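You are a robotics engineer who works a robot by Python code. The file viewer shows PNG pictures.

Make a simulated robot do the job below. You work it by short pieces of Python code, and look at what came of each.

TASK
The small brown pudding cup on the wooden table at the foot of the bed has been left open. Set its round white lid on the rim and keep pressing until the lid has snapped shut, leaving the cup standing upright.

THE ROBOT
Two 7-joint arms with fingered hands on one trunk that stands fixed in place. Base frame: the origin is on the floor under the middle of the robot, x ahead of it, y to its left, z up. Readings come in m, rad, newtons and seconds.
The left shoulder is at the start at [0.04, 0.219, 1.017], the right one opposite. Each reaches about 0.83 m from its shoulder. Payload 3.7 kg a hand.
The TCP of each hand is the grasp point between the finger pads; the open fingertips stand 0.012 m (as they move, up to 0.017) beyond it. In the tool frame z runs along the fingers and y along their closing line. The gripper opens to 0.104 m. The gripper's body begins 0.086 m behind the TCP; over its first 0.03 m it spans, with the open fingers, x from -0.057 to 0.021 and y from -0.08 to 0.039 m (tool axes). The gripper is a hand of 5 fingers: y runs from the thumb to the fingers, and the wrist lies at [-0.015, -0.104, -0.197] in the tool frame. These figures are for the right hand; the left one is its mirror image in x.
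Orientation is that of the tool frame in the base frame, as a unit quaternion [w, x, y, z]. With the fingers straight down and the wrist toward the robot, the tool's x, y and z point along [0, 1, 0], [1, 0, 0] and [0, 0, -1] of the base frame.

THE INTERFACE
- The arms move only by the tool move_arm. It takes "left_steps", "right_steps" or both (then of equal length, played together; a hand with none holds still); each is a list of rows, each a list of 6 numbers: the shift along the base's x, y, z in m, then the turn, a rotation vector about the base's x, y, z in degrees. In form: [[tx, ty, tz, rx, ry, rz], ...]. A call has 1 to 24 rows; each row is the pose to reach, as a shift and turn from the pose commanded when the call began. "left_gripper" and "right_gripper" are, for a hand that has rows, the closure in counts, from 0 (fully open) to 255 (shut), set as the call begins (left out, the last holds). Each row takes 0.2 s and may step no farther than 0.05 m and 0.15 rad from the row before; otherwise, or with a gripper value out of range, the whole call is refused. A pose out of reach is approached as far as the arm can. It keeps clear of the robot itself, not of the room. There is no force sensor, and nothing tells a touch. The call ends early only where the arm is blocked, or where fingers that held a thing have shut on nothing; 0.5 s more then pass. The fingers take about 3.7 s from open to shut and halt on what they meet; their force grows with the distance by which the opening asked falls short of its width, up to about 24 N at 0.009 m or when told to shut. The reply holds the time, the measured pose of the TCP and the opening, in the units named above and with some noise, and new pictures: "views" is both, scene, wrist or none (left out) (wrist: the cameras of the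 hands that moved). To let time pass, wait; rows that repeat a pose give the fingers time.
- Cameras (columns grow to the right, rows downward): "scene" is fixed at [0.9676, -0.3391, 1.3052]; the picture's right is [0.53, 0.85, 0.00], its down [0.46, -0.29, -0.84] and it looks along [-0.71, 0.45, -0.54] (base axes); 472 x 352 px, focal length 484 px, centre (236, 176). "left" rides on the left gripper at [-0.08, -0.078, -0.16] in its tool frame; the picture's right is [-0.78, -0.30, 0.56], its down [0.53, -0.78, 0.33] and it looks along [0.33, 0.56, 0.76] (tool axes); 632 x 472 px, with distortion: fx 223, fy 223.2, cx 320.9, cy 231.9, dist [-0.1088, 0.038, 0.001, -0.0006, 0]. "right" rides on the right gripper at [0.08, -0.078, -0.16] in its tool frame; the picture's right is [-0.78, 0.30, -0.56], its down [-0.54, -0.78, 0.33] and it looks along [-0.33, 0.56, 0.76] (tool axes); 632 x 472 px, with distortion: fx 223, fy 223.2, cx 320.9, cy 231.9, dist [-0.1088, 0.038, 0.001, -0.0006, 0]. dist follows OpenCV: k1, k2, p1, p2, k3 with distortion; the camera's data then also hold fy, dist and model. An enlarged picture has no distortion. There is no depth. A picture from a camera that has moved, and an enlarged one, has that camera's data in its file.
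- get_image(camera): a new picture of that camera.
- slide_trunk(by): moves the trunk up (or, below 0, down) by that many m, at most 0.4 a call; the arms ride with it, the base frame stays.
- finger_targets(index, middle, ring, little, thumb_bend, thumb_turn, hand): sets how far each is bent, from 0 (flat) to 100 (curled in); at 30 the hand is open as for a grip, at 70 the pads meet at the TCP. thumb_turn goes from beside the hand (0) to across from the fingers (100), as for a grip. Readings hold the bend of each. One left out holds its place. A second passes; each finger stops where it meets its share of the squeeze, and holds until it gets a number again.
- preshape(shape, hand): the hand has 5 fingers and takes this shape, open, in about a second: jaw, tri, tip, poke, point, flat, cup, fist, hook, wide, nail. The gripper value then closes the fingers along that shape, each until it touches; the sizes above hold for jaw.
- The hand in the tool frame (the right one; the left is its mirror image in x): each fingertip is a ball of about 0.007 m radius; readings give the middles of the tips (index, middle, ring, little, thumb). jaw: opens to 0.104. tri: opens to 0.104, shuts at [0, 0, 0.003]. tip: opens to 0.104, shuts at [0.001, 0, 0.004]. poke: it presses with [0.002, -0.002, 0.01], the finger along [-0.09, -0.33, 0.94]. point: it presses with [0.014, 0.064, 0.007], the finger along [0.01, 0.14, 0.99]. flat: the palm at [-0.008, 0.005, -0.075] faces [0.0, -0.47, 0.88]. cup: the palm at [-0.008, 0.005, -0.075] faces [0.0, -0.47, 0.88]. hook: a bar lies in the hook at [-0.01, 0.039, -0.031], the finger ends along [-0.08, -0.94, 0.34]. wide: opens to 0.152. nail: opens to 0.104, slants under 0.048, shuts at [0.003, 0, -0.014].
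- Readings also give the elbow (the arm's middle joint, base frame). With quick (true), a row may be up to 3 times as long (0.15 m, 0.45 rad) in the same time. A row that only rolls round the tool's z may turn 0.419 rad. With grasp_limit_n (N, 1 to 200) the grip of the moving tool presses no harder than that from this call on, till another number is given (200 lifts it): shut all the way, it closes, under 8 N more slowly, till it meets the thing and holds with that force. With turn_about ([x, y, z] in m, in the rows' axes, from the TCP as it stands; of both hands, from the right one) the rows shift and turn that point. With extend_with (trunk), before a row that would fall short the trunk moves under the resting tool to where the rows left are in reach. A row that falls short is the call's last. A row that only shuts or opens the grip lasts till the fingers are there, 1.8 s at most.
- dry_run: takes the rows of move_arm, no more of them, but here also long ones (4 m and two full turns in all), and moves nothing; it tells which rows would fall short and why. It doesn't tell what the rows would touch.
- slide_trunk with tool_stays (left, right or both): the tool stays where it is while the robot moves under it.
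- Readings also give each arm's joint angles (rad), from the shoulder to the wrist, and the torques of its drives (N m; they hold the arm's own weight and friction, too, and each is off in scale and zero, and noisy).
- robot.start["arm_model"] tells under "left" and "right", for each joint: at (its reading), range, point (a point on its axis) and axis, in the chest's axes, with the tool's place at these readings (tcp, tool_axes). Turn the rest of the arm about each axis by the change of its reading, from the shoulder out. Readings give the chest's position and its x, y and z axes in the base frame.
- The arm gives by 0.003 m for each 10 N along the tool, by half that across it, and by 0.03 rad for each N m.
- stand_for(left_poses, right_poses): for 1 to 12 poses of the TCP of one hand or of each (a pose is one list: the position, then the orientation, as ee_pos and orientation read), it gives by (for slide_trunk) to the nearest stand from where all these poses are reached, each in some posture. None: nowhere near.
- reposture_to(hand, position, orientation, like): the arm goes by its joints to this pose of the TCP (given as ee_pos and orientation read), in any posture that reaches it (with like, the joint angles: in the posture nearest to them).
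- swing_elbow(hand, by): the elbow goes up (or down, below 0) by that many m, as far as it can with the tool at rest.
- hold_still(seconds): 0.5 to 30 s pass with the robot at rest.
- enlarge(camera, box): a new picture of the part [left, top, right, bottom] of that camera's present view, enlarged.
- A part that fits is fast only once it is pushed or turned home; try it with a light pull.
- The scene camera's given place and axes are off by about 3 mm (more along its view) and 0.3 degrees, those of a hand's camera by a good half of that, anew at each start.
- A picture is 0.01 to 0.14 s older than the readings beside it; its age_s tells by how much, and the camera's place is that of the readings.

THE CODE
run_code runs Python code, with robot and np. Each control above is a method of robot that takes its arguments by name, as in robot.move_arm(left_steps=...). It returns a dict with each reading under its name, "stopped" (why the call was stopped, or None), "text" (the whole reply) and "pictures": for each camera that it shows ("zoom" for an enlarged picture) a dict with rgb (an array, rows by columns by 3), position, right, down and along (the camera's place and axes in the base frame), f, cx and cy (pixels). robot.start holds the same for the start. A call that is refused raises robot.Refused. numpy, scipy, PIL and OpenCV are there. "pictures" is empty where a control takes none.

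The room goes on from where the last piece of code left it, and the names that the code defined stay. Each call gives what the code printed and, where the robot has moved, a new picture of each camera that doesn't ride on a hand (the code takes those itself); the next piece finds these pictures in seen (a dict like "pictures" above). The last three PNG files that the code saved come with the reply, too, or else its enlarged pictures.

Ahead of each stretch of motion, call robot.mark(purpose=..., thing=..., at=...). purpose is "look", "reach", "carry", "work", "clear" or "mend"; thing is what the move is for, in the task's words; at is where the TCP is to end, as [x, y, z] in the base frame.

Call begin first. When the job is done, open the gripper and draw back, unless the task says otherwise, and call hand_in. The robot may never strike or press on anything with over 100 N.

Request:
begin()

```text
The code runs in /workdir/runs/start0.
clock: 0.0
left_ee_pos: [0.521, 0.0957, 0.9561]
left_orientation: [-0.002, 0.707, 0.707, 0.0]
left_width: 0.1037
left_shape: jaw
left_bend: [30.0, 30.0, 30.0, 30.0, 30.0, 97.0]
left_fingertips: [[-0.0062, 0.0575, 0.003], [0.0101, 0.0589, 0.0043], [0.027, 0.0601, -0.0004], [0.0425, 0.0568, -0.0188], [-0.0001, -0.0582, 0.002]]
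left_joint angles: [1.319, 0.349, -0.754, 1.794, 0.757, -2.012, 0.89]
left_joint torques: [17.29, 0.2, 4.19, 1.3, -0.48, 0.32, 0.02]
left_elbow: [0.3391, 0.3141, 0.9572]
right_ee_pos: [0.4918, -0.3513, 1.0377]
right_orientation: [-0.002, 0.707, 0.707, 0.0]
right_width: 0.1037
right_shape: jaw
right_bend: [30.0, 30.0, 30.0, 30.0, 30.0, 97.0]
right_fingertips: [[0.006, 0.0581, 0.0027], [-0.0111, 0.0588, 0.0039], [-0.0285, 0.0591, -0.0004], [-0.0435, 0.0571, -0.0192], [-0.0001, -0.0588, 0.0023]]
right_joint angles: [1.403, 0.915, -0.506, 1.695, 1.126, -1.953, 0.435]
right_joint torques: [13.51, -0.01, 3.13, 0.23, -0.18, 0.61, 0.0]
right_elbow: [0.2425, -0.4659, 0.9979]
trunk travel left (down, up): [-0.254, 0.217]
chest position: [0.0016, -0.0015, 1.0154]
chest axes: [[1.0, -0.0002, -0.0019], [0.0002, 1.0, 0.0012], [0.0019, -0.0012, 1.0]]
at 0 s; pictures: scene
```

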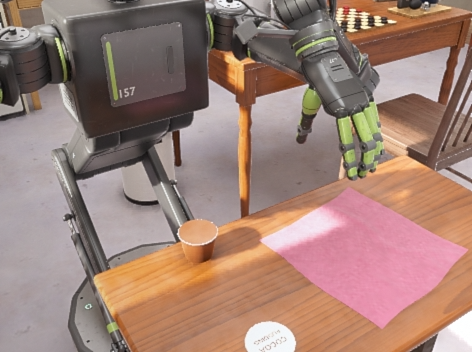

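```python
from PIL import Image
import json
print(robot.start.keys())
def sv(p,name,scale=1):
    im=Image.fromarray(np.asarray(p['rgb']).astype(np.uint8))
    if scale!=1: im=im.resize((int(im.width*scale),int(im.height*scale)),Image.LANCZOS)
    im.save(name)
def info(p): return {k:v for k,v in p.items() if k!='rgb'}
S0=robot.get_image(camera='scene')['pictures']['scene']
L0=robot.get_image(camera='left')['pictures']['left']
R0=robot.get_image(camera='right')['pictures']['right']
for p in (S0,L0,R0): print(info(p))
sv(S0,'s0.png',2);sv(L0,'l0.png',2);sv(R0,'r0.png',2)
print(robot.start['arm_model'])
```

```text
dict_keys(['stopped', 'text', 'clock', 'left_ee_pos', 'left_orientation', 'left_width', 'left_shape', 'left_bend', 'left_fingertips', 'left_joint angles', 'left_joint torques', 'left_elbow', 'right_ee_pos', 'right_orientation', 'right_width', 'right_shape', 'right_bend', 'right_fingertips', 'right_joint angles', 'right_joint torques', 'right_elbow', 'trunk travel left (down, up)', 'chest position', 'chest axes', 'pictures', 'arm_model'])
{'position': array([ 0.9676, -0.3391,  1.3052]), 'right': array([0.5295, 0.8483, 0.    ]), 'down': array([ 0.459 , -0.2865, -0.841 ]), 'along': array([-0.7134,  0.4453, -0.5411]), 'f': 483.6, 'cx': 236.0, 'cy': 176.0, 'age_s': 0.039}
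{'position': array([0.4437, 0.0171, 1.116 ]), 'right': array([-0.2958, -0.7747, -0.5589]), 'down': array([-0.7767,  0.5357, -0.3314]), 'along': array([ 0.5561,  0.336 , -0.7602]), 'f': 223.0, 'cx': 320.9, 'cy': 231.9, 'fy': 223.2, 'dist': array([-0.1088,  0.038 ,  0.001 , -0.0006,  0.    ]), 'model': 'radial', 'age_s': 0.05}
{'position': array([ 0.4143, -0.2716,  1.1964]), 'right': array([ 0.2967, -0.7762,  0.5564]), 'down': array([-0.777 , -0.5349, -0.3318]), 'along': array([ 0.5551, -0.3338, -0.7618]), 'f': 223.0, 'cx': 320.9, 'cy': 231.9, 'fy': 223.2, 'dist': array([-0.1088,  0.038 ,  0.001 , -0.0006,  0.    ]), 'model': 'radial', 'age_s': 0.022}
{'left': {'at': [1.31947, 0.34889, -0.75328, 1.7935, 0.75765, -2.01219, 0.88994], 'range': [[-1.15192, 2.96706], [-0.40143, 2.56563], [-2.56563, 2.56563], [0.03491, 2.51327], [-2.86234, 2.86234], [-2.00713, 2.00713], [-3.00197, 3.00197]], 'point': [[0.0381, 0.1518, 0.0005], [0.0381, 0.2203, 0.0004], [0.1248, 0.2528, -0.0217], [0.3351, 0.3158, -0.0603], [0.373, 0.2539, 0.0022], [0.4119, 0.1142, 0.1386], [0.4451, 0.1141, 0.0948]], 'axis': [[0.0, -1.0, 0.0012], [0.2469, 0.0011, 0.969], [-0.9107, -0.3415, 0.2325], [0.0727, -0.6863, -0.7237], [-0.1956, 0.7017, -0.6851], [-0.6193, -0.6301, -0.4685], [-0.604, 0.001, 0.797]], 'slides': [False, False, False, False, False, False, False], 'tcp': [0.5169, 0.0989, -0.0583], 'tool_axes': [[0.0, 1.0, -0.0013], [1.0, 0.0, 0.0027], [0.0027, -0.0013, -1.0]]}, 'right': {'at': [1.4029, 0.91525, -0.50562, 1.69471, 1.12504, -1.95372, 0.43476], 'range': [[-1.15192, 2.96706], [-0.40143, 2.56563], [-2.56563, 2.56563], [0.03491, 2.51327], [-2.86234, 2.86234], [-2.00713, 2.00713], [-3.00197, 3.00197]], 'point': [[0.0381, -0.1494, 0.0008], [0.0381, -0.218, 0.0009], [0.0953, -0.2934, -0.0086], [0.2393, -0.4635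, -0.0148], [0.2942, -0.4418, 0.0607], [0.3827, -0.3638, 0.221], [0.416, -0.3638, 0.1772]], 'axis': [[0.0, -1.0, 0.0012], [-0.1652, -0.0011, -0.9863], [0.6012, -0.7929, -0.0998], [-0.604, -0.5326, 0.5928], [0.4449, 0.3919, 0.8053], [0.3362, -0.9065, 0.2554], [0.6038, -0.0007, -0.7971]], 'slides': [False, False, False, False, False, False, False], 'tcp': [0.4877, -0.349, 0.024], 'tool_axes': [[-0.0005, 1.0, -0.0012], [1.0, 0.0005, 0.0025], [0.0025, -0.0012, -1.0]]}}
at 0 s; pictures: s0.png, l0.png, r0.png
```

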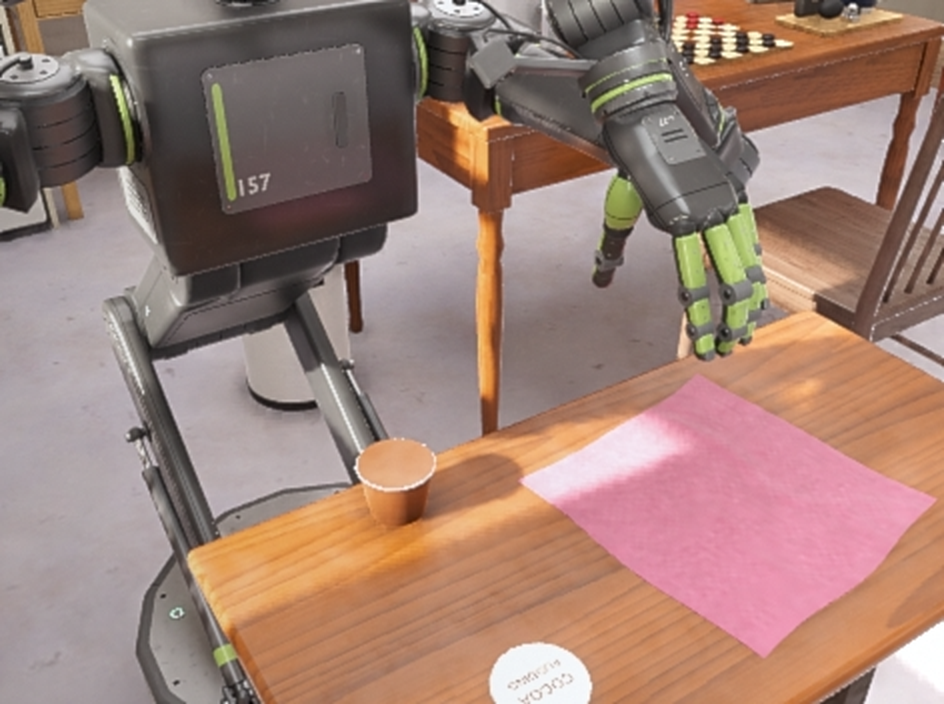

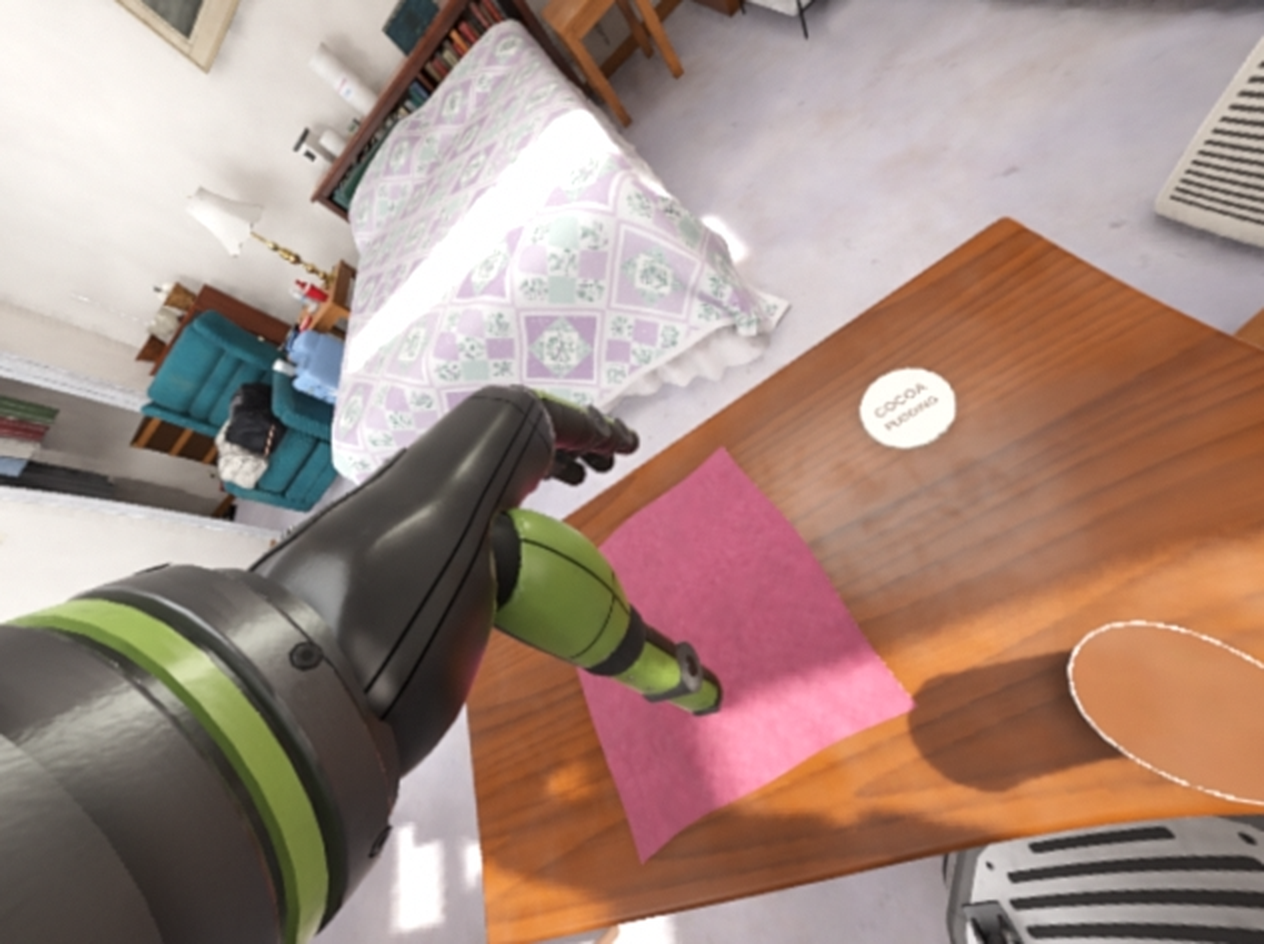

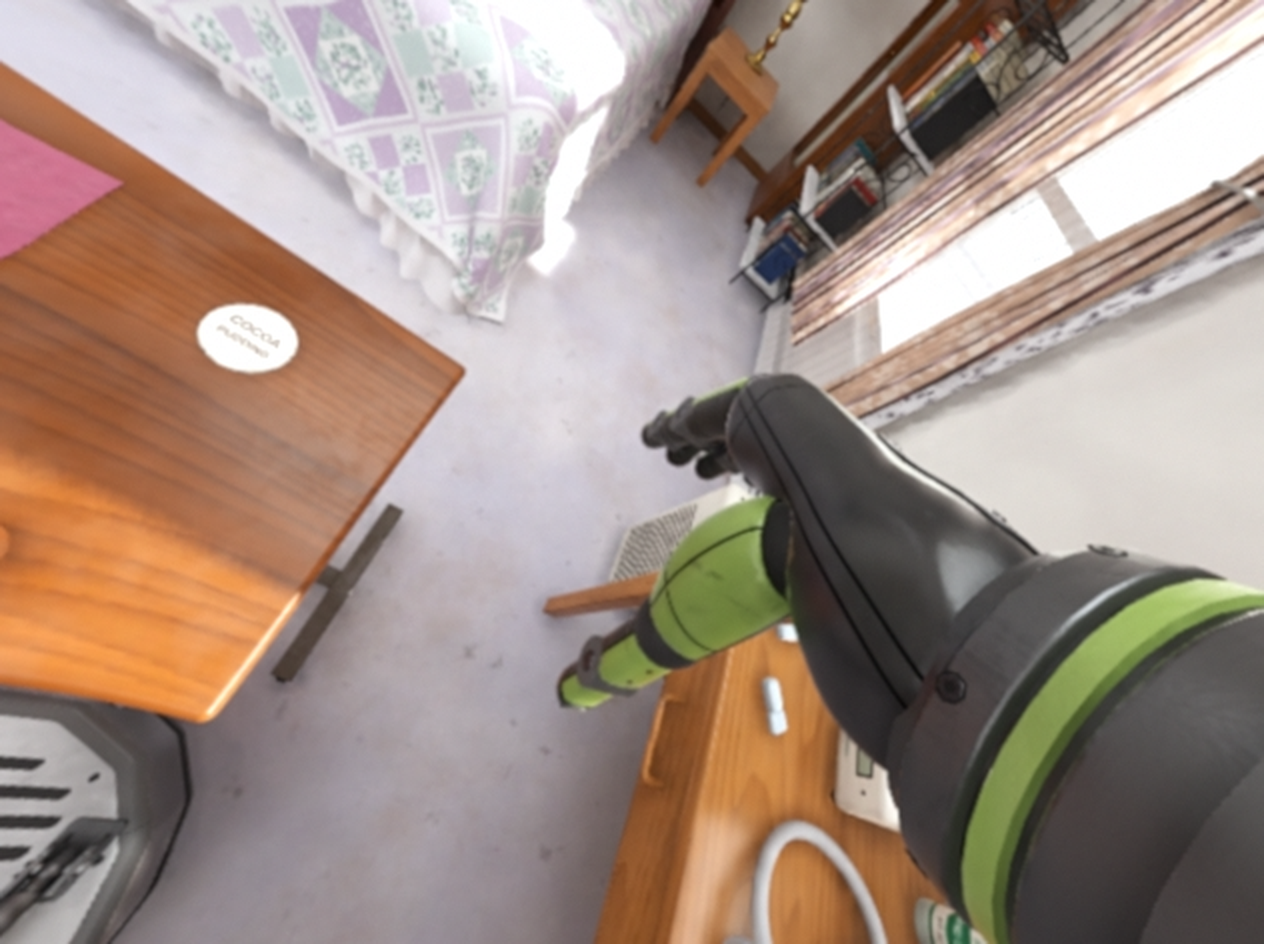

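```python
def zoom(cam,box):
    return robot.enlarge(camera=cam,box=box)['pictures']['zoom']
Zc=zoom('scene',[160,205,240,275])
Zl=zoom('scene',[230,292,310,352])
ZlL=zoom('left',[415,170,495,235])
ZlR=zoom('right',[85,140,165,200])
for p in (Zc,Zl,ZlL,ZlR): print(p['rgb'].shape,info(p))
sv(Zc,'zc.png',2);sv(Zl,'zl.png',2)
a=Image.new('RGB',(1300,520));a.paste(Image.fromarray(ZlL['rgb']),(0,0));a.paste(Image.fromarray(ZlR['rgb']),(650,0));a.save('zlr.png')
```

```text
(352, 472, 3) {'position': array([ 0.9676, -0.3391,  1.3052]), 'right': array([0.5295, 0.8483, 0.    ]), 'down': array([ 0.459 , -0.2865, -0.841 ]), 'along': array([-0.7134,  0.4453, -0.5411]), 'f': 2431.6, 'cx': 417.0, 'cy': -145.8, 'age_s': 0.039}
(352, 472, 3) {'position': array([ 0.9676, -0.3391,  1.3052]), 'right': array([0.5295, 0.8483, 0.    ]), 'down': array([ 0.459 , -0.2865, -0.841 ]), 'along': array([-0.7134,  0.4453, -0.5411]), 'f': 2836.9, 'cx': 36.5, 'cy': -680.5, 'age_s': 0.039}
(472, 632, 3) {'position': array([0.4437, 0.0171, 1.116 ]), 'right': array([-0.2958, -0.7747, -0.5589]), 'down': array([-0.7767,  0.5357, -0.3314]), 'along': array([ 0.5561,  0.336 , -0.7602]), 'f': 1520.5, 'cx': -645.3, 'cy': 451.2, 'age_s': 0.05}
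(472, 632, 3) {'position': array([ 0.4143, -0.2716,  1.1964]), 'right': array([ 0.2967, -0.7762,  0.5564]), 'down': array([-0.777 , -0.5349, -0.3318]), 'along': array([ 0.5551, -0.3338, -0.7618]), 'f': 1539.0, 'cx': 1761.8, 'cy': 696.5, 'age_s': 0.022}
at 0 s; pictures: zc.png, zl.png, zlr.png
```

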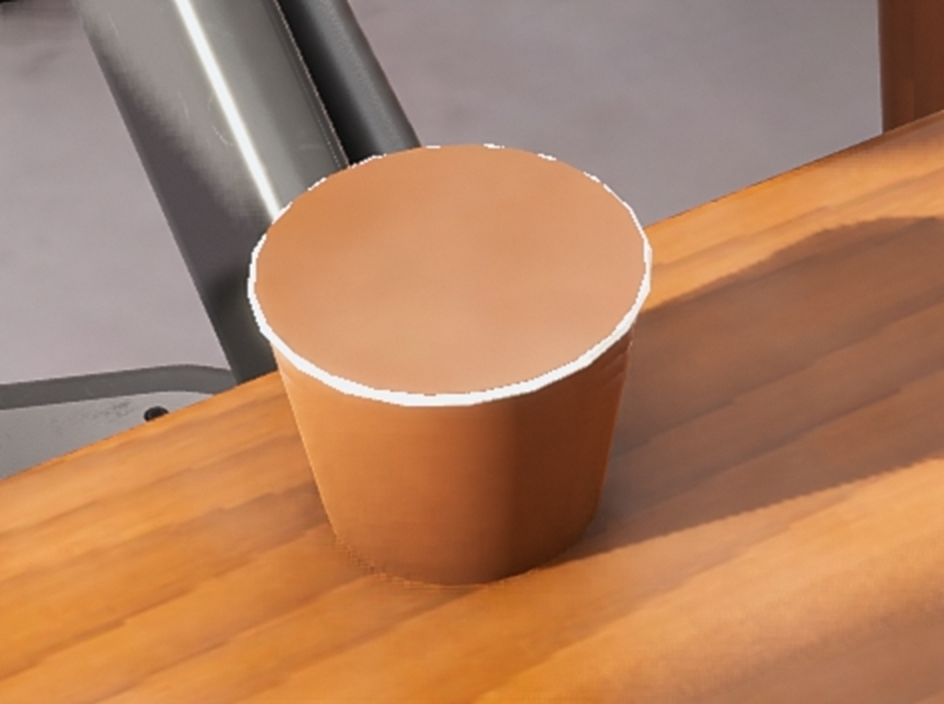

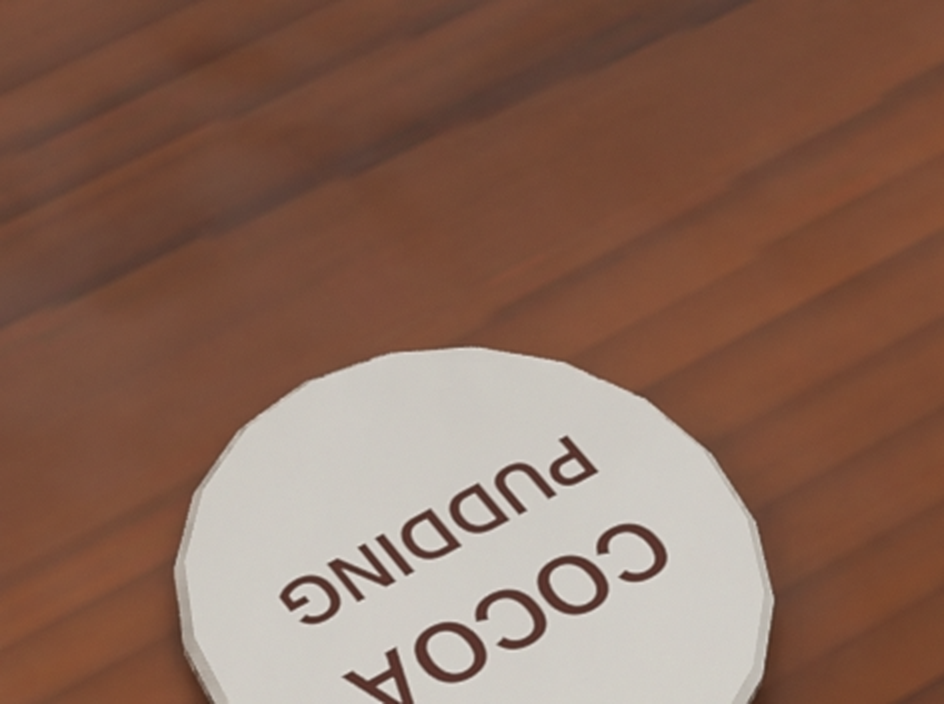

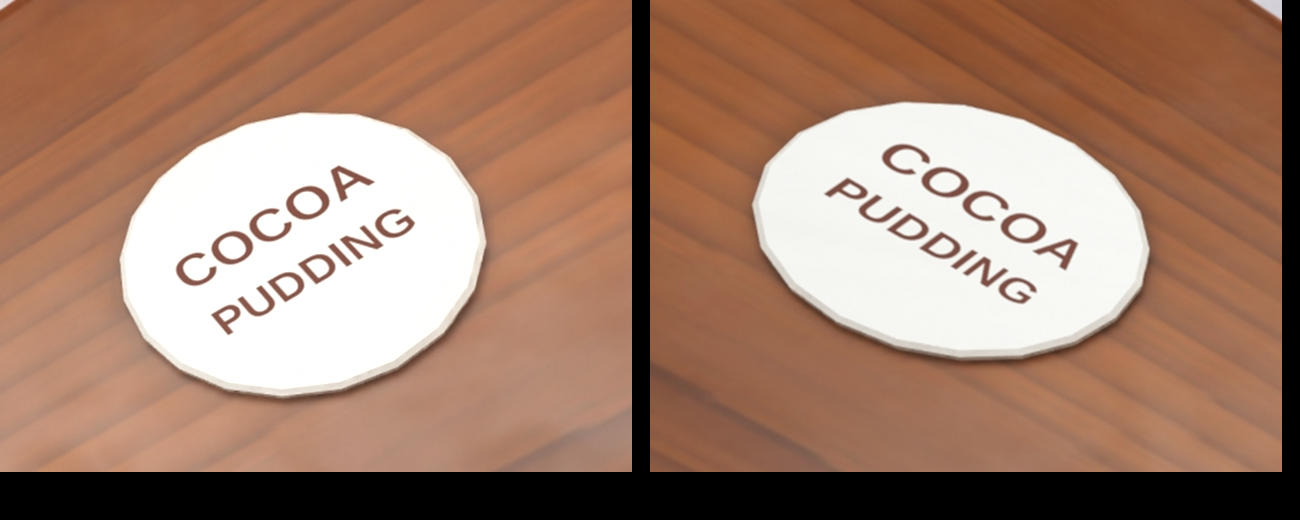

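```python
import cv2
from scipy.spatial.transform import Rotation as Rot
from scipy.optimize import least_squares
def ray(p,u,v):
    if p.get('dist') is not None:
        K=np.array([[p['f'],0,p['cx']],[0,p['fy'],p['cy']],[0,0,1.]])
        x,y=cv2.undistortPointsIter(np.array([[[u,v]]],float),K,np.array(p['dist']),None,None,(3,100,1e-10))[0,0]
    else: x,y=(u-p['cx'])/p['f'],(v-p['cy'])/p['f']
    d=x*np.array(p['right'])+y*np.array(p['down'])+np.array(p['along'])
    return np.array(p['position']),d/np.linalg.norm(d)
def proj(p,X):
    X=np.atleast_2d(X)-p['position']
    M=np.linalg.inv(np.array([p['right'],p['down'],p['along']]).T)
    c=X@M.T
    x,y=c[:,0]/c[:,2],c[:,1]/c[:,2]
    if p.get('dist') is not None:
        k1,k2,p1,p2,k3=p['dist'];r=x*x+y*y;s=1+k1*r+k2*r*r+k3*r**3
        x,y=x*s+2*p1*x*y+p2*(r+2*x*x),y*s+p1*(r+2*y*y)+2*p2*x*y
        return np.c_[x*p['f']+p['cx'],y*p['fy']+p['cy']]
    return np.c_[x*p['f']+p['cx'],y*p['f']+p['cy']]
def tri(obs):
    A=np.zeros((3,3));b=np.zeros(3);rs=[ray(*o) for o in obs]
    for o,d in rs:
        M=np.eye(3)-np.outer(d,d);A+=M;b+=M@o
    X=np.linalg.solve(A,b)
    return X,[round(float(np.linalg.norm(np.cross(X-o,d))),4) for o,d in rs]
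def onz(p,u,v,z):
    o,d=ray(p,u,v);return o+d*(z-o[2])/d[2]
np.set_printoptions(precision=4,suppress=True)
# bottom of P stem
print(tri([(ZlL,231,333),(ZlR,827-650,193),(Zl,567/2,438/2)]))
print(tri([(ZlL,231,333),(ZlR,827-650,193)]))
# A right foot
print(tri([(ZlL,372,180),(ZlR,1072-650,268),(Zl,346/2,675/2)]))
print(tri([(ZlL,372,180),(ZlR,1072-650,268)]))
# cloth corners
print(tri([(S0,765/2,657/2),(L0,723/2,447/2),(R0,123/2,183/2)]))
print(tri([(S0,521/2,481/2),(L0,914/2,707/2)]))
print(tri([(S0,698/2,374/2),(L0,643/2,862/2)]))
ZcL=zoom('left',[520,300,632,415]);print(info(ZcL))
ZcR=zoom('right',[0,230,80,310]);print(info(ZcR))
sv(ZcL,'a.png',2);sv(ZcR,'b.png',1)
ZlR2=zoom('right',[110,170,140,192]);sv(ZlR2,'c.png',2);print(info(ZlR2))
```

```text
(array([ 0.6017, -0.0366,  0.7404]), [0.0006, 0.0029, 0.0027])
(array([ 0.5997, -0.0362,  0.7458]), [0.0003, 0.0003])
(array([ 0.6168, -0.08  ,  0.7407]), [0.0003, 0.0021, 0.0022])
(array([ 0.6156, -0.0791,  0.7439]), [0.0, 0.0])
(array([0.6793, 0.0948, 0.7381]), [0.0028, 0.0007, 0.0029])
(array([0.4179, 0.0579, 0.7304]), [0.0012, 0.0012])
(array([0.3776, 0.3124, 0.7351]), [0.0024, 0.0024])
{'position': array([0.4437, 0.0171, 1.116 ]), 'right': array([-0.2958, -0.7747, -0.5589]), 'down': array([-0.7767,  0.5357, -0.3314]), 'along': array([ 0.5561,  0.336 , -0.7602]), 'f': 836.9, 'cx': -703.4, 'cy': -267.4, 'age_s': 0.05}
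{'position': array([ 0.4143, -0.2716,  1.1964]), 'right': array([ 0.2967, -0.7762,  0.5564]), 'down': array([-0.777 , -0.5349, -0.3318]), 'along': array([ 0.5551, -0.3338, -0.7618]), 'f': 1217.2, 'cx': 1945.6, 'cy': 13.6, 'age_s': 0.022}
{'position': array([ 0.4143, -0.2716,  1.1964]), 'right': array([ 0.2967, -0.7762,  0.5564]), 'down': array([-0.777 , -0.5349, -0.3318]), 'along': array([ 0.5551, -0.3338, -0.7618]), 'f': 2490.3, 'cx': 2661.3, 'cy': 848.3, 'age_s': 0.022}
at 0 s; pictures: a.png, b.png, c.png
```

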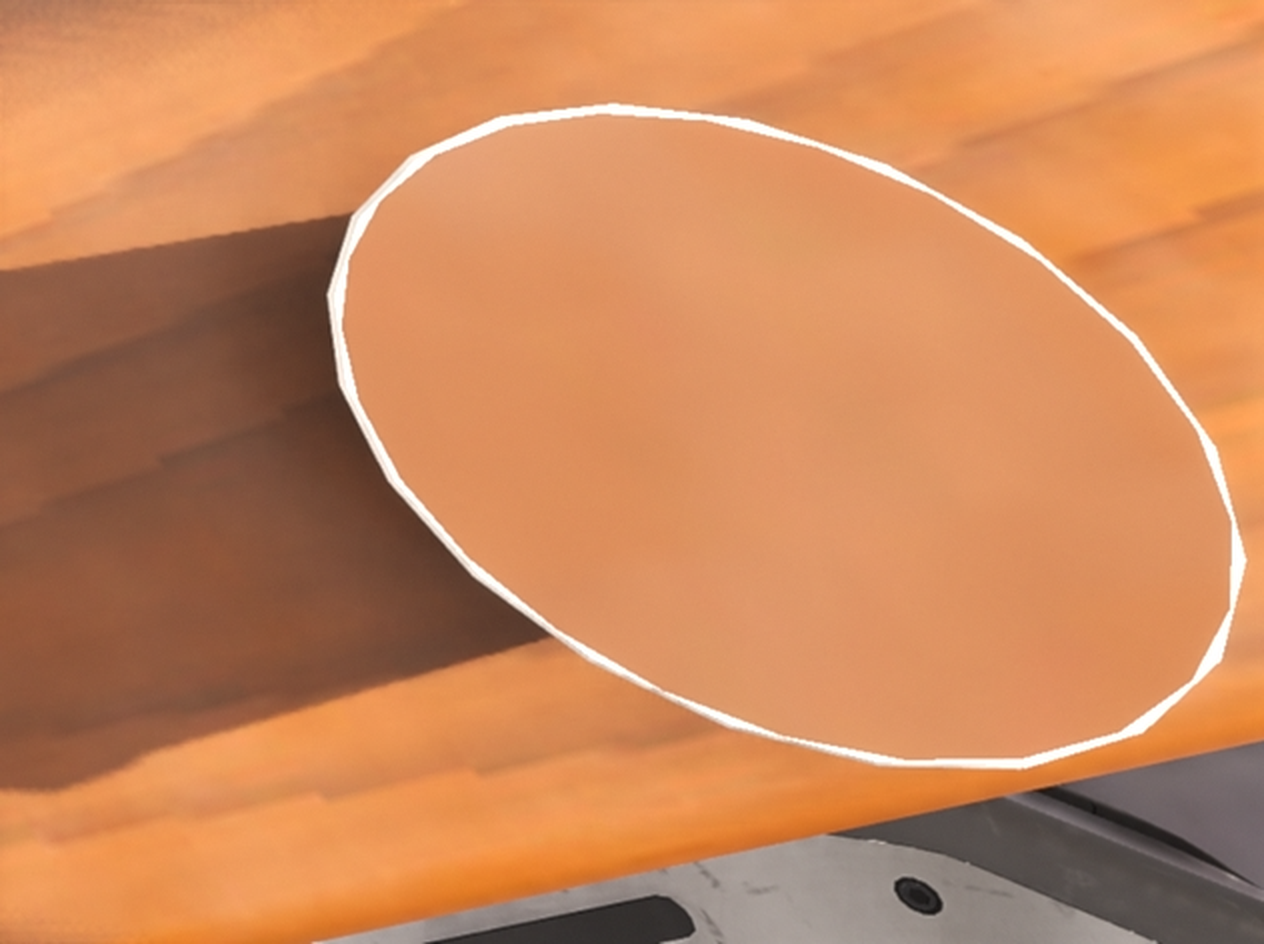

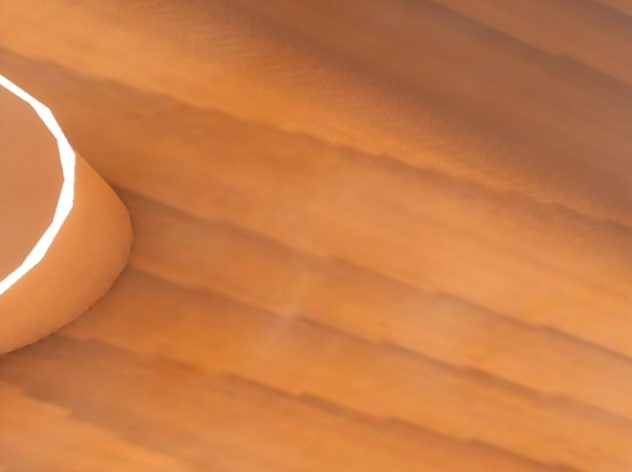

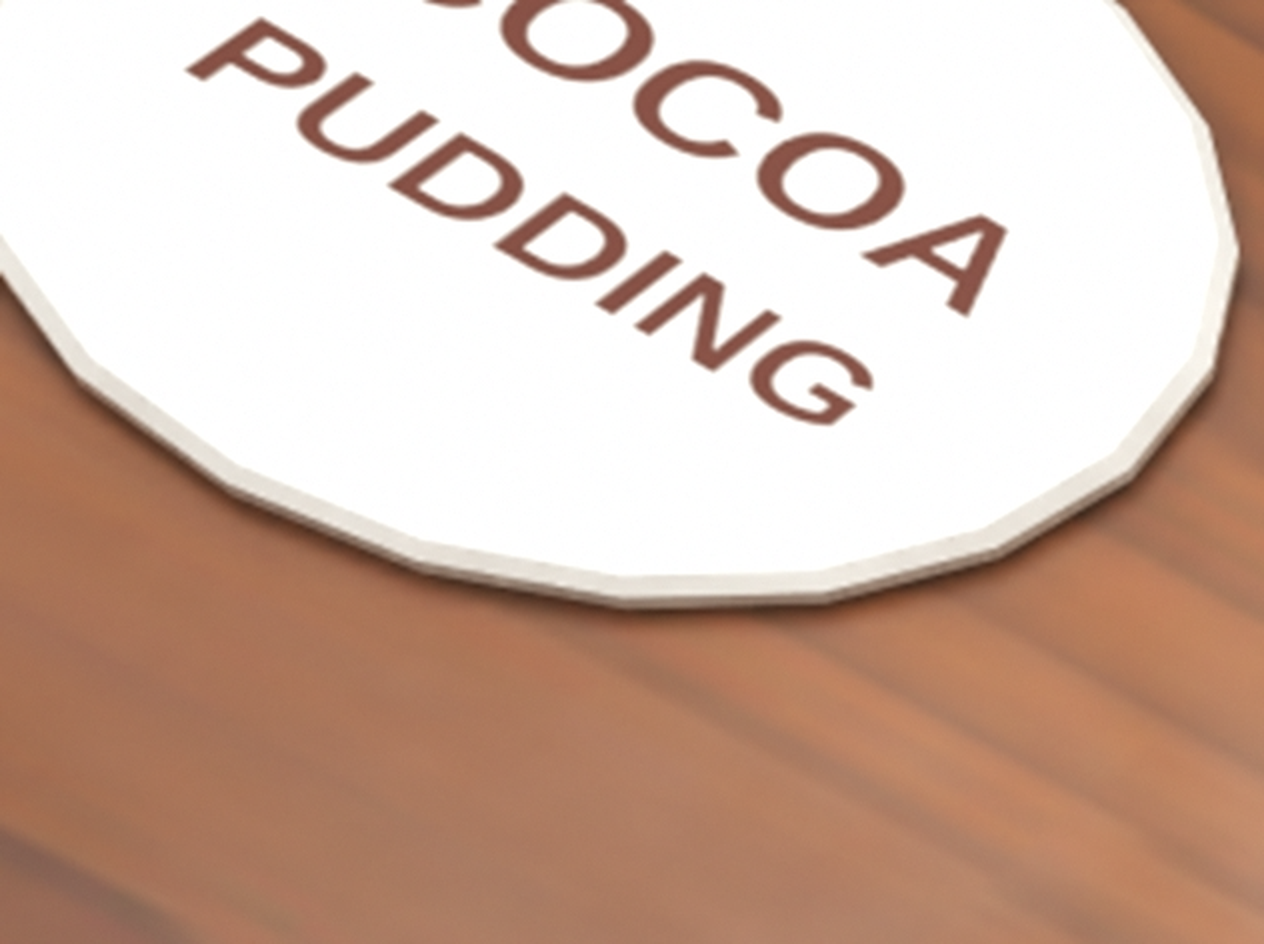

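```python
def outline(p,thr=170,sat=45):
    im=p['rgb'].astype(int)
    m=((im.min(2)>thr)&(im.max(2)-im.min(2)<sat)).astype(np.uint8)
    return m
def hullpts(m,biggest=True):
    cs,_=cv2.findContours(m,cv2.RETR_EXTERNAL,cv2.CHAIN_APPROX_NONE)
    c=max(cs,key=lambda c:cv2.contourArea(cv2.convexHull(c)))
    h=cv2.convexHull(c);mm=np.zeros_like(m);cv2.fillConvexPoly(mm,h,1)
    c=cv2.findContours(mm,cv2.RETR_EXTERNAL,cv2.CHAIN_APPROX_NONE)[0][0][:,0].astype(float)
    H,W=m.shape
    c=c[(c[:,0]>1)&(c[:,1]>1)&(c[:,0]<W-2)&(c[:,1]<H-2)]
    return c+0.5
def circ(p,pts,z):
    P=np.array([onz(p,u,v,z) for u,v in pts[::3]])[:,:2]
    r=least_squares(lambda q:np.linalg.norm(P-q[:2],axis=1)-q[2],[*P.mean(0),.03],loss='soft_l1',f_scale=.0005)
    return r.x,np.std(r.fun)
for z in (0.738,0.742,0.746):
  for n,p in (('S',Zl),('L',ZlL),('R',ZlR)):
    print(z,n,circ(p,hullpts(outline(p,140)),z))
cupL=hullpts(outline(ZcL,200,40))
m=outline(Zc,205,35);m[:,:122]=0;m[:68]=0;m[:112,:141]=0
ys,xs=np.nonzero(m);h=cv2.convexHull(np.c_[xs,ys].astype(np.int32));mm=np.zeros_like(m);cv2.fillConvexPoly(mm,h,1);cupS=hullpts(mm)
for z in (0.785,0.79,0.795,0.80,0.805):
    print(z,circ(ZcL,cupL,z),circ(Zc,cupS,z), onz(ZcR,75,158,z),onz(ZcR,50,109,z),onz(ZcR,72,207,z))
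```

```text
0.738 S (array([ 0.6129, -0.0608,  0.0357]), np.float64(0.00013950796517887845))
0.738 L (array([ 0.6133, -0.0584,  0.0363]), np.float64(0.00014221748513436108))
0.738 R (array([ 0.6124, -0.0549,  0.0363]), np.float64(0.00014038561361557432))
0.742 S (array([ 0.6154, -0.0627,  0.0355]), np.float64(0.00013852410160014787))
0.742 L (array([ 0.6115, -0.0576,  0.0359]), np.float64(0.0001407124244079919))
0.742 R (array([ 0.6107, -0.0568,  0.0359]), np.float64(0.0001391606025755748))
0.746 S (array([ 0.6179, -0.0647,  0.0352]), np.float64(0.00013754023879620198))
0.746 L (array([ 0.6097, -0.0568,  0.0355]), np.float64(0.00013920736793104804))
0.746 R (array([ 0.6089, -0.0587,  0.0356]), np.float64(0.00013793559171010916))
0.785 (array([ 0.3915, -0.0533,  0.034 ]), np.float64(0.00019192926506661102)) (array([ 0.3957, -0.0578,  0.0338]), np.float64(0.000721457094774264)) [ 0.416 -0.074  0.785] [ 0.4223 -0.0644  0.785 ] [ 0.4081 -0.0805  0.785 ]
0.79 (array([ 0.3923, -0.0522,  0.0334]), np.float64(0.00018901775445315147)) (array([ 0.4012, -0.0605,  0.0334]), np.float64(0.000714417429172524)) [ 0.416  -0.0764  0.79  ] [ 0.4222 -0.0669  0.79  ] [ 0.4082 -0.0829  0.79  ]
0.795 (array([ 0.3931, -0.0511,  0.0329]), np.float64(0.00018610674630990847)) (array([ 0.4067, -0.0632,  0.0331]), np.float64(0.000707378131712468)) [ 0.416  -0.0788  0.795 ] [ 0.4221 -0.0695  0.795 ] [ 0.4083 -0.0852  0.795 ]
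0.8 (array([ 0.3939, -0.0501,  0.0324]), np.float64(0.00018319624169472616)) (array([ 0.4122, -0.0659,  0.0328]), np.float64(0.0007003392198110997)) [ 0.416  -0.0812  0.8   ] [ 0.422 -0.072  0.8  ] [ 0.4084 -0.0875  0.8   ]
0.805 (array([ 0.3946, -0.049 ,  0.0319]), np.float64(0.00018028624300841283)) (array([ 0.4177, -0.0686,  0.0325]), np.float64(0.000693300727388281)) [ 0.4159 -0.0836  0.805 ] [ 0.4219 -0.0745  0.805 ] [ 0.4084 -0.0898  0.805 ]
at 0 s; pictures: none, as the robot has not moved
```

```python
def ortho(p,c,z,half=0.06,res=0.0002,shift=(0,0)):
    n=int(2*half/res);g=(np.arange(n)+.5)*res-half
    Y,X=np.meshgrid(c[1]-g,c[0]-g)
    uv=proj(p,np.c_[X.ravel()+shift[0],Y.ravel()+shift[1],np.full(n*n,z)]).reshape(n,n,2).astype(np.float32)-0.5
    im=cv2.remap(p['rgb'],uv[...,0],uv[...,1],cv2.INTER_LINEAR)
    H,W=p['rgb'].shape[:2]
    ok=(uv[...,0]>0)&(uv[...,1]>0)&(uv[...,0]<W-1)&(uv[...,1]<H-1)
    return im,ok,X,Y
ZS=zoom('scene',[215,270,325,352]);ZL=zoom('left',[405,160,505,245]);ZR=zoom('right',[75,130,175,210])
c0=(0.611,-0.0574);zt=0.744
def hp(im,ok,s1=1.5,s2=12):
    g=np.log(im.astype(float).mean(2)+5);w=ok.astype(float)
    f=lambda s:cv2.GaussianBlur(g*w,(0,0),s)/(cv2.GaussianBlur(w,(0,0),s)+1e-6)
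    return f(s1)-f(s2)
def ncc(a,b,m):
    a=a[m]-a[m].mean();b=b[m]-b[m].mean();return (a*b).sum()/np.sqrt((a*a).sum()*(b*b).sum())
from scipy.optimize import minimize
for nm,A,B,s0 in (('L-S',ZL,ZS,(0.0058,-0.0064)),('R-S',ZR,ZS,(0.0066,-0.006)),('L-R',ZL,ZR,(-0.0008,-0.0005))):
    a,oa,X,Y=ortho(A,c0,zt);r=np.hypot(X-c0[0],Y-c0[1]);ha=hp(a,oa&(r<.032))
    def cost(s):
        b,ob,_,_=ortho(B,c0,zt,shift=s/1000);m=oa&ob&(r<.032);return -ncc(ha,hp(b,m),m)
    s0=np.array(s0)*1000
    o=minimize(cost,s0,method='Nelder-Mead',options=dict(xatol=.02,fatol=1e-4,initial_simplex=[s0,s0+[.4,0],s0+[0,.4]]));print(nm,o.x,o.fun)
    out=[]
    for dz in np.arange(0,0.0141,0.001):
        a,oa,_,_=ortho(A,c0,zt-dz);b,ob,_,_=ortho(B,c0,zt-dz,shift=o.x/1000);m=oa&ob&(r>.047)
        out.append(round(ncc(hp(a,m),hp(b,m),m),3))
    print(np.array(out))
Image.fromarray(np.hstack([ortho(ZL,c0,zt)[0],ortho(ZR,c0,zt)[0],ortho(ZS,c0,zt,shift=(.006,-.0064))[0]])).save('a.png')
Zh=zoom('scene',[280,80,400,190]);sv(Zh,'b.png',2)
Zh2=zoom('left',[260,180,380,370]);sv(Zh2,'c.png',2)
```

```text
L-S [ 4.2214 -5.4919] -0.9719001256217082
[-0.296 -0.315 -0.146  0.298  0.727  0.633  0.2   -0.142 -0.261 -0.305
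 -0.287 -0.199  0.049  0.362  0.397]
R-S [ 5.0349 -5.9683] -0.9716816063199755
[-0.301 -0.334 -0.178  0.254  0.78   0.676  0.148 -0.218 -0.315 -0.32
 -0.28  -0.2   -0.007  0.321  0.436]
L-R [-0.8021  0.4744] -0.9889614371498839
[0.849 0.851 0.866 0.884 0.894 0.892 0.881 0.868 0.857 0.85  0.845 0.84
 0.835 0.829 0.818]
at 0 s; pictures: a.png, b.png, c.png
```

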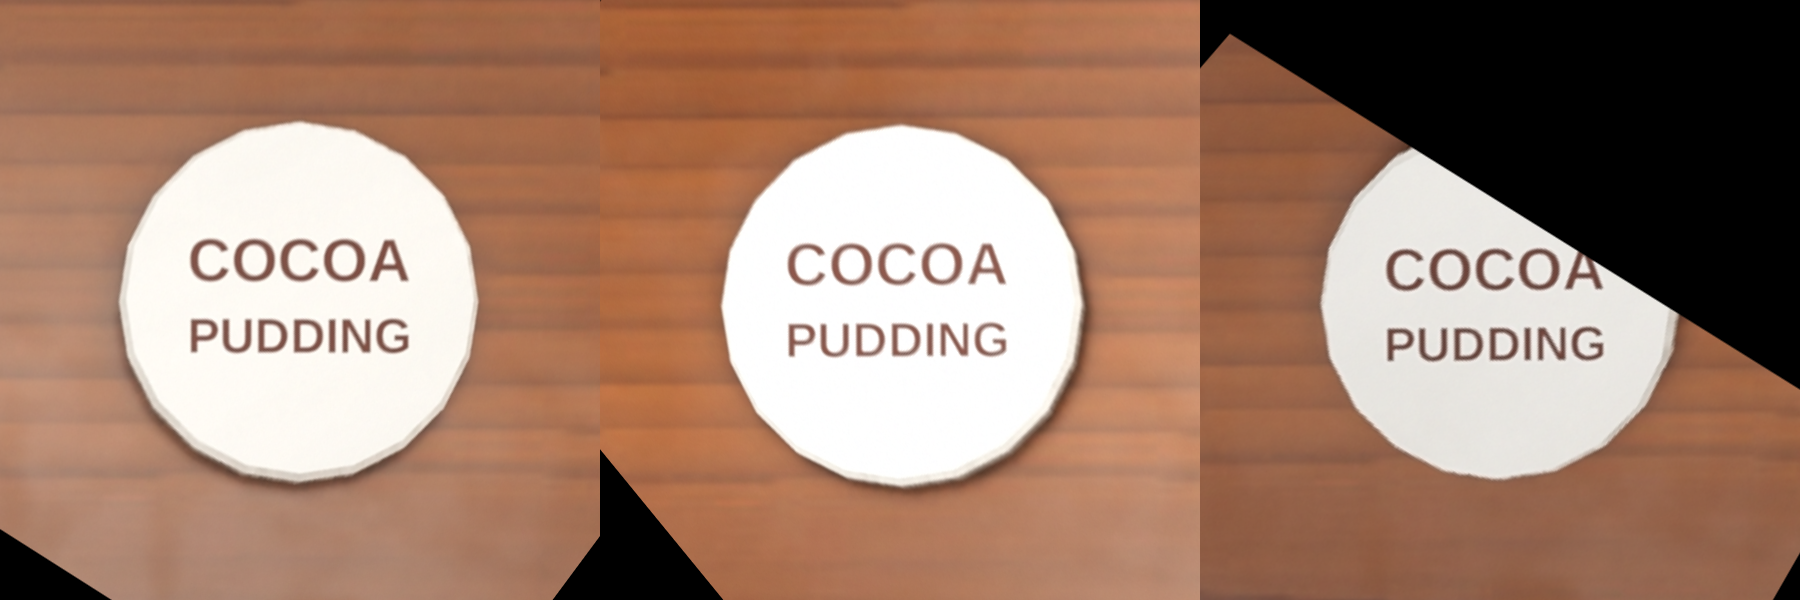

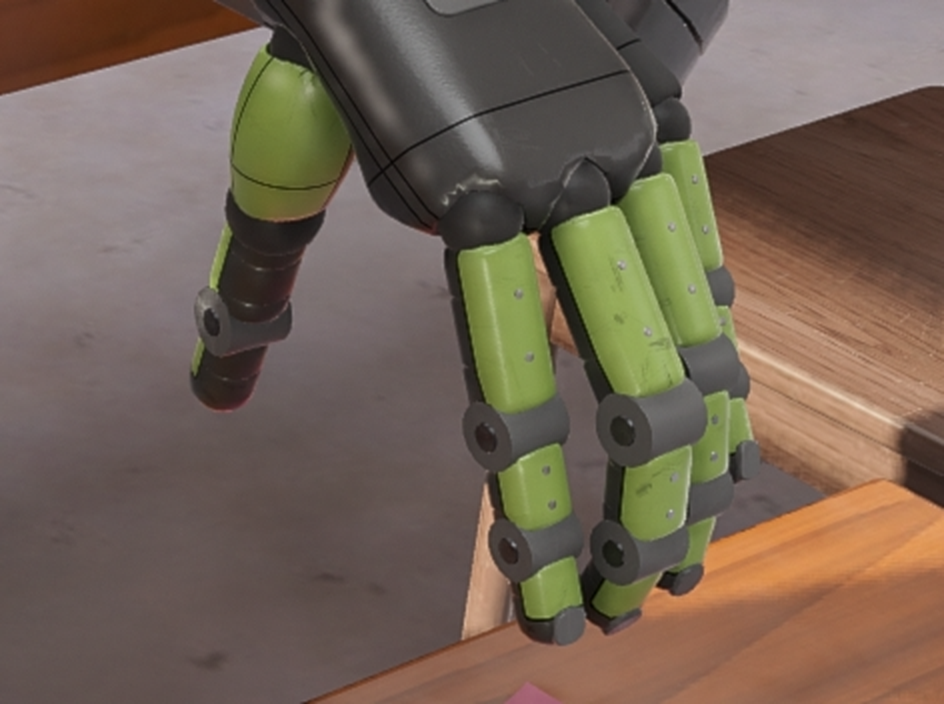

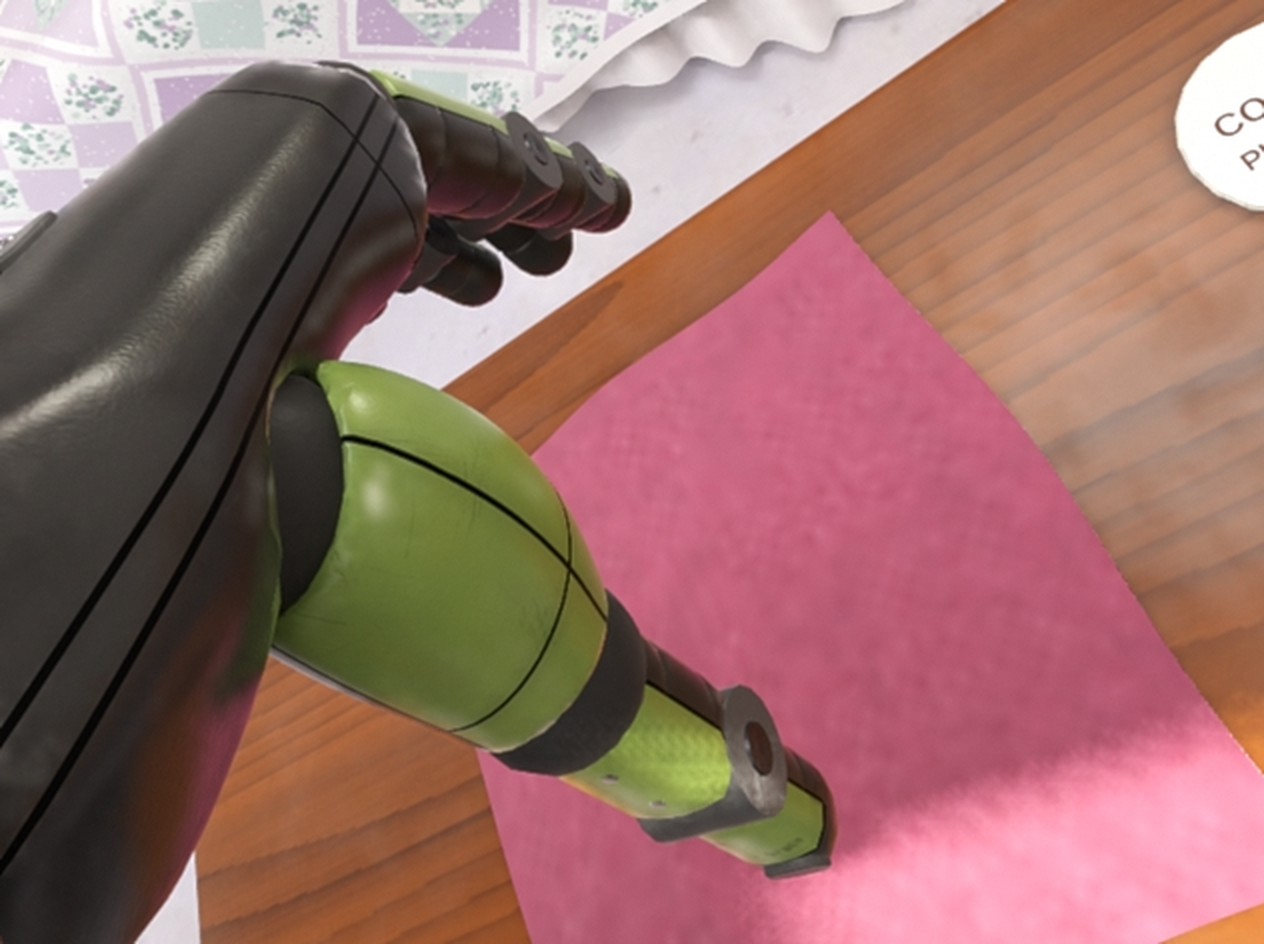

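```python
p0=np.array(robot.start['left_ee_pos'])
for yaw in (0,-20,-35):
    rows=[[*(np.array(t)-p0),0,0,yaw] for t in ([.611,-.0574,.785],[.611,-.0574,.752],[.611,-.0574,.83],[.392,-.052,.83],[.392,-.052,.785])]
    r=robot.dry_run(left_steps=rows);print(yaw,r['text'])
AM=robot.start['arm_model']
def fk(q,side='left',r=robot.start,full=False):
    m=AM[side];R=np.eye(3);t=np.zeros(3);pts=[];axs=[]
    for i in range(7):
        a=np.array(m['axis'][i]);a/=np.linalg.norm(a);p=np.array(m['point'][i])
        pts.append(R@p+t);axs.append(R@a)
        Ri=Rot.from_rotvec(a*(q[i]-m['at'][i])).as_matrix()
        t=R@(p-Ri@p)+t;R=R@Ri
    C=np.array(r['chest axes']).T;c=np.array(r['chest position'])
    P=C@(R@np.array(m['tcp'])+t)+c;O=C@R@np.array(m['tool_axes']).T
    if full: return P,O,np.array(pts)@C.T+c,np.array(axs)@C.T
    return P,O
print(fk(robot.start['left_joint angles']))
Rdown=np.array([[0,1,0],[1,0,0],[0,0,-1.]]).T
for yaw in (0,-20,-35):
  q=np.array(AM['left']['at'])
  for t in ([.611,-.0574,.752],[.392,-.052,.81]):
    Rt=Rot.from_euler('z',yaw,degrees=True).as_matrix()@Rdown
    q0=q.copy()
    def res(q):
        P,O=fk(q);return np.r_[(P-t)*10,Rot.from_matrix(O@Rt.T).as_rotvec(),0.01*(q-q0)]
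    q=least_squares(res,q).x;print(yaw,t,q,fk(q,full=True)[2][3])
```

```text
0 every row is in reach
left fingertips at the last pose, as now bent (base frame): [[0.448, -0.056, 0.783], [0.449, -0.039, 0.782], [0.45, -0.022, 0.786], [0.447, -0.007, 0.805], [0.331, -0.05, 0.784]]
-20 every row is in reach
left fingertips at the last pose, as now bent (base frame): [[0.443, -0.075, 0.783], [0.45, -0.06, 0.782], [0.456, -0.044, 0.786], [0.459, -0.029, 0.805], [0.335, -0.03, 0.784]]
-35 every row is in reach
left fingertips at the last pose, as now bent (base frame): [[0.435, -0.088, 0.783], [0.445, -0.075, 0.782], [0.456, -0.061, 0.786], [0.462, -0.047, 0.805], [0.342, -0.016, 0.784]]
(array([0.5184, 0.0973, 0.9559]), array([[ 0.0002,  1.    ,  0.001 ],
       [ 1.    , -0.0002,  0.0006],
       [ 0.0006,  0.001 , -1.    ]]))
0 [0.611, -0.0574, 0.752] [ 1.1463 -0.045  -1.0704  1.1143  0.4186 -1.4216  0.9541] [0.3317 0.1869 0.8946]
0 [0.392, -0.052, 0.81] [ 0.9913  0.0273 -1.1141  2.0307  0.3811 -2.1303  1.2975] [0.3103 0.2094 0.8495]
-20 [0.611, -0.0574, 0.752] [ 1.1224  0.0251 -1.0164  1.1536  0.5786 -1.2735  0.5733] [0.3304 0.2097 0.8878]
-20 [0.392, -0.052, 0.81] [ 0.976   0.1324 -1.0627  2.0926  0.5095 -1.9158  1.0126] [0.3075 0.2433 0.8466]
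-35 [0.611, -0.0574, 0.752] [ 1.1139  0.0429 -0.956   1.1155  0.7366 -1.2002  0.2293] [0.3299 0.216  0.8862]
-35 [0.392, -0.052, 0.81] [ 0.9479  0.1891 -0.9978  2.0972  0.6276 -1.7717  0.7549] [0.3017 0.2619 0.8412]
at 0 s; pictures: scene
```

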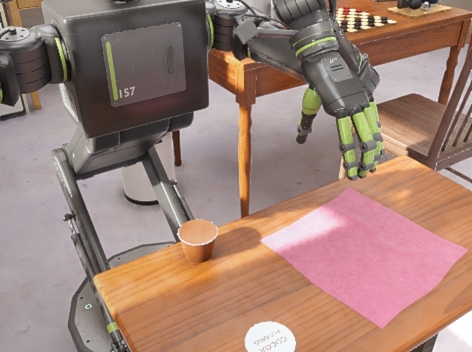

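```python
def Q(q): return Rot.from_quat([q[1],q[2],q[3],q[0]])
cmdP=np.array(robot.start['left_ee_pos']);cmdR=Q(robot.start['left_orientation'])
def Ryaw(y): return Rot.from_euler('z',y,degrees=True)*Rot.from_matrix(Rdown)
log=[]
def show(r):
    P=np.array(r['left_ee_pos']);R=Q(r['left_orientation'])
    print('t',r['clock'],'stopped',r['stopped'],'P',P,'err',P-cmdP,'rot err deg',(R*cmdR.inv()).as_rotvec(degrees=True),'w',r['left_width'],'bend',r['left_bend'])
    T=np.array(r['left_fingertips']);print(np.c_[T,P+R.apply(T)])
    print('q',r['left_joint angles'],'tau',r['left_joint torques'],'chest',r['chest position'])
def play(poses,**kw):
    global cmdP,cmdR,last
    rows=[[*map(float,P-cmdP),*map(float,(R*cmdR.inv()).as_rotvec(degrees=True))] for P,R in poses]
    r=robot.move_arm(left_steps=rows,**kw)
    cmdP,cmdR=np.array(poses[-1][0]),poses[-1][1];last=r;log.append((cmdP,cmdR,r));show(r)
    if r['stopped']: print(r['text'])
    return r
def line(P,R,n,ease=True):
    P=np.array(P);dv=(R*cmdR.inv()).as_rotvec();out=[]
    for i in range(1,n+1):
        s=i/n
        if ease: s=s*s*(3-2*s)
        out.append((cmdP+s*(P-cmdP),Rot.from_rotvec(s*dv)*cmdR))
    return out
robot.mark(purpose='reach',thing='round white lid',at=[0.611,-0.0574,0.752])
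r=robot.preshape(shape='tri',hand='left');show(r)
r=play(line([0.611,-0.0574,0.778],Ryaw(-45),12),left_gripper=48,views='wrist')
sv(r['pictures']['left'],'a.png',2)
```

```text
t 0.9 stopped None P [0.5211 0.0953 0.9562] err [ 0.0001 -0.0004  0.0001] rot err deg [0. 0. 0.] w 0.1023 bend [31.0, 30.0, 92.0, 92.0, 30.0, 97.0]
[[-0.009   0.0578  0.0029  0.5789  0.0863  0.9531]
 [ 0.0089  0.0593  0.004   0.5804  0.1042  0.9521]
 [ 0.0241 -0.0078 -0.0499  0.5134  0.1193  1.0062]
 [ 0.0375 -0.0079 -0.0564  0.5134  0.1326  1.0127]
 [-0.0001 -0.0582  0.002   0.4629  0.0952  0.9544]]
q [1.321, 0.347, -0.754, 1.791, 0.757, -2.012, 0.89] tau [17.55, 0.14, 4.05, 1.12, -0.46, 0.34, 0.01] chest [0.0016, -0.0015, 1.0154]
t 4.4 stopped None P [ 0.6108 -0.0552  0.7787] err [-0.0002  0.0022  0.0007] rot err deg [-0.1935  0.1678  0.3895] w 0.0835 bend [37.0, 38.0, 95.0, 96.0, 38.0, 98.0]
[[-0.0084  0.0484  0.0042  0.6393 -0.0952  0.7746]
 [ 0.0088  0.0497  0.0035  0.6524 -0.0839  0.7752]
 [ 0.0265 -0.0061 -0.0555  0.6252 -0.0319  0.8341]
 [ 0.0374 -0.009  -0.0608  0.6308 -0.022   0.8393]
 [-0.0001 -0.0494  0.0034  0.5756 -0.0206  0.7753]]
q [1.204, 0.091, -1.011, 1.105, 0.96, -1.185, 0.052] tau [19.83, -0.51, 4.34, 3.09, -0.08, 0.49, 0.01] chest [0.0017, -0.0021, 1.0159]
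at 4 s; pictures: scene, a.png
```

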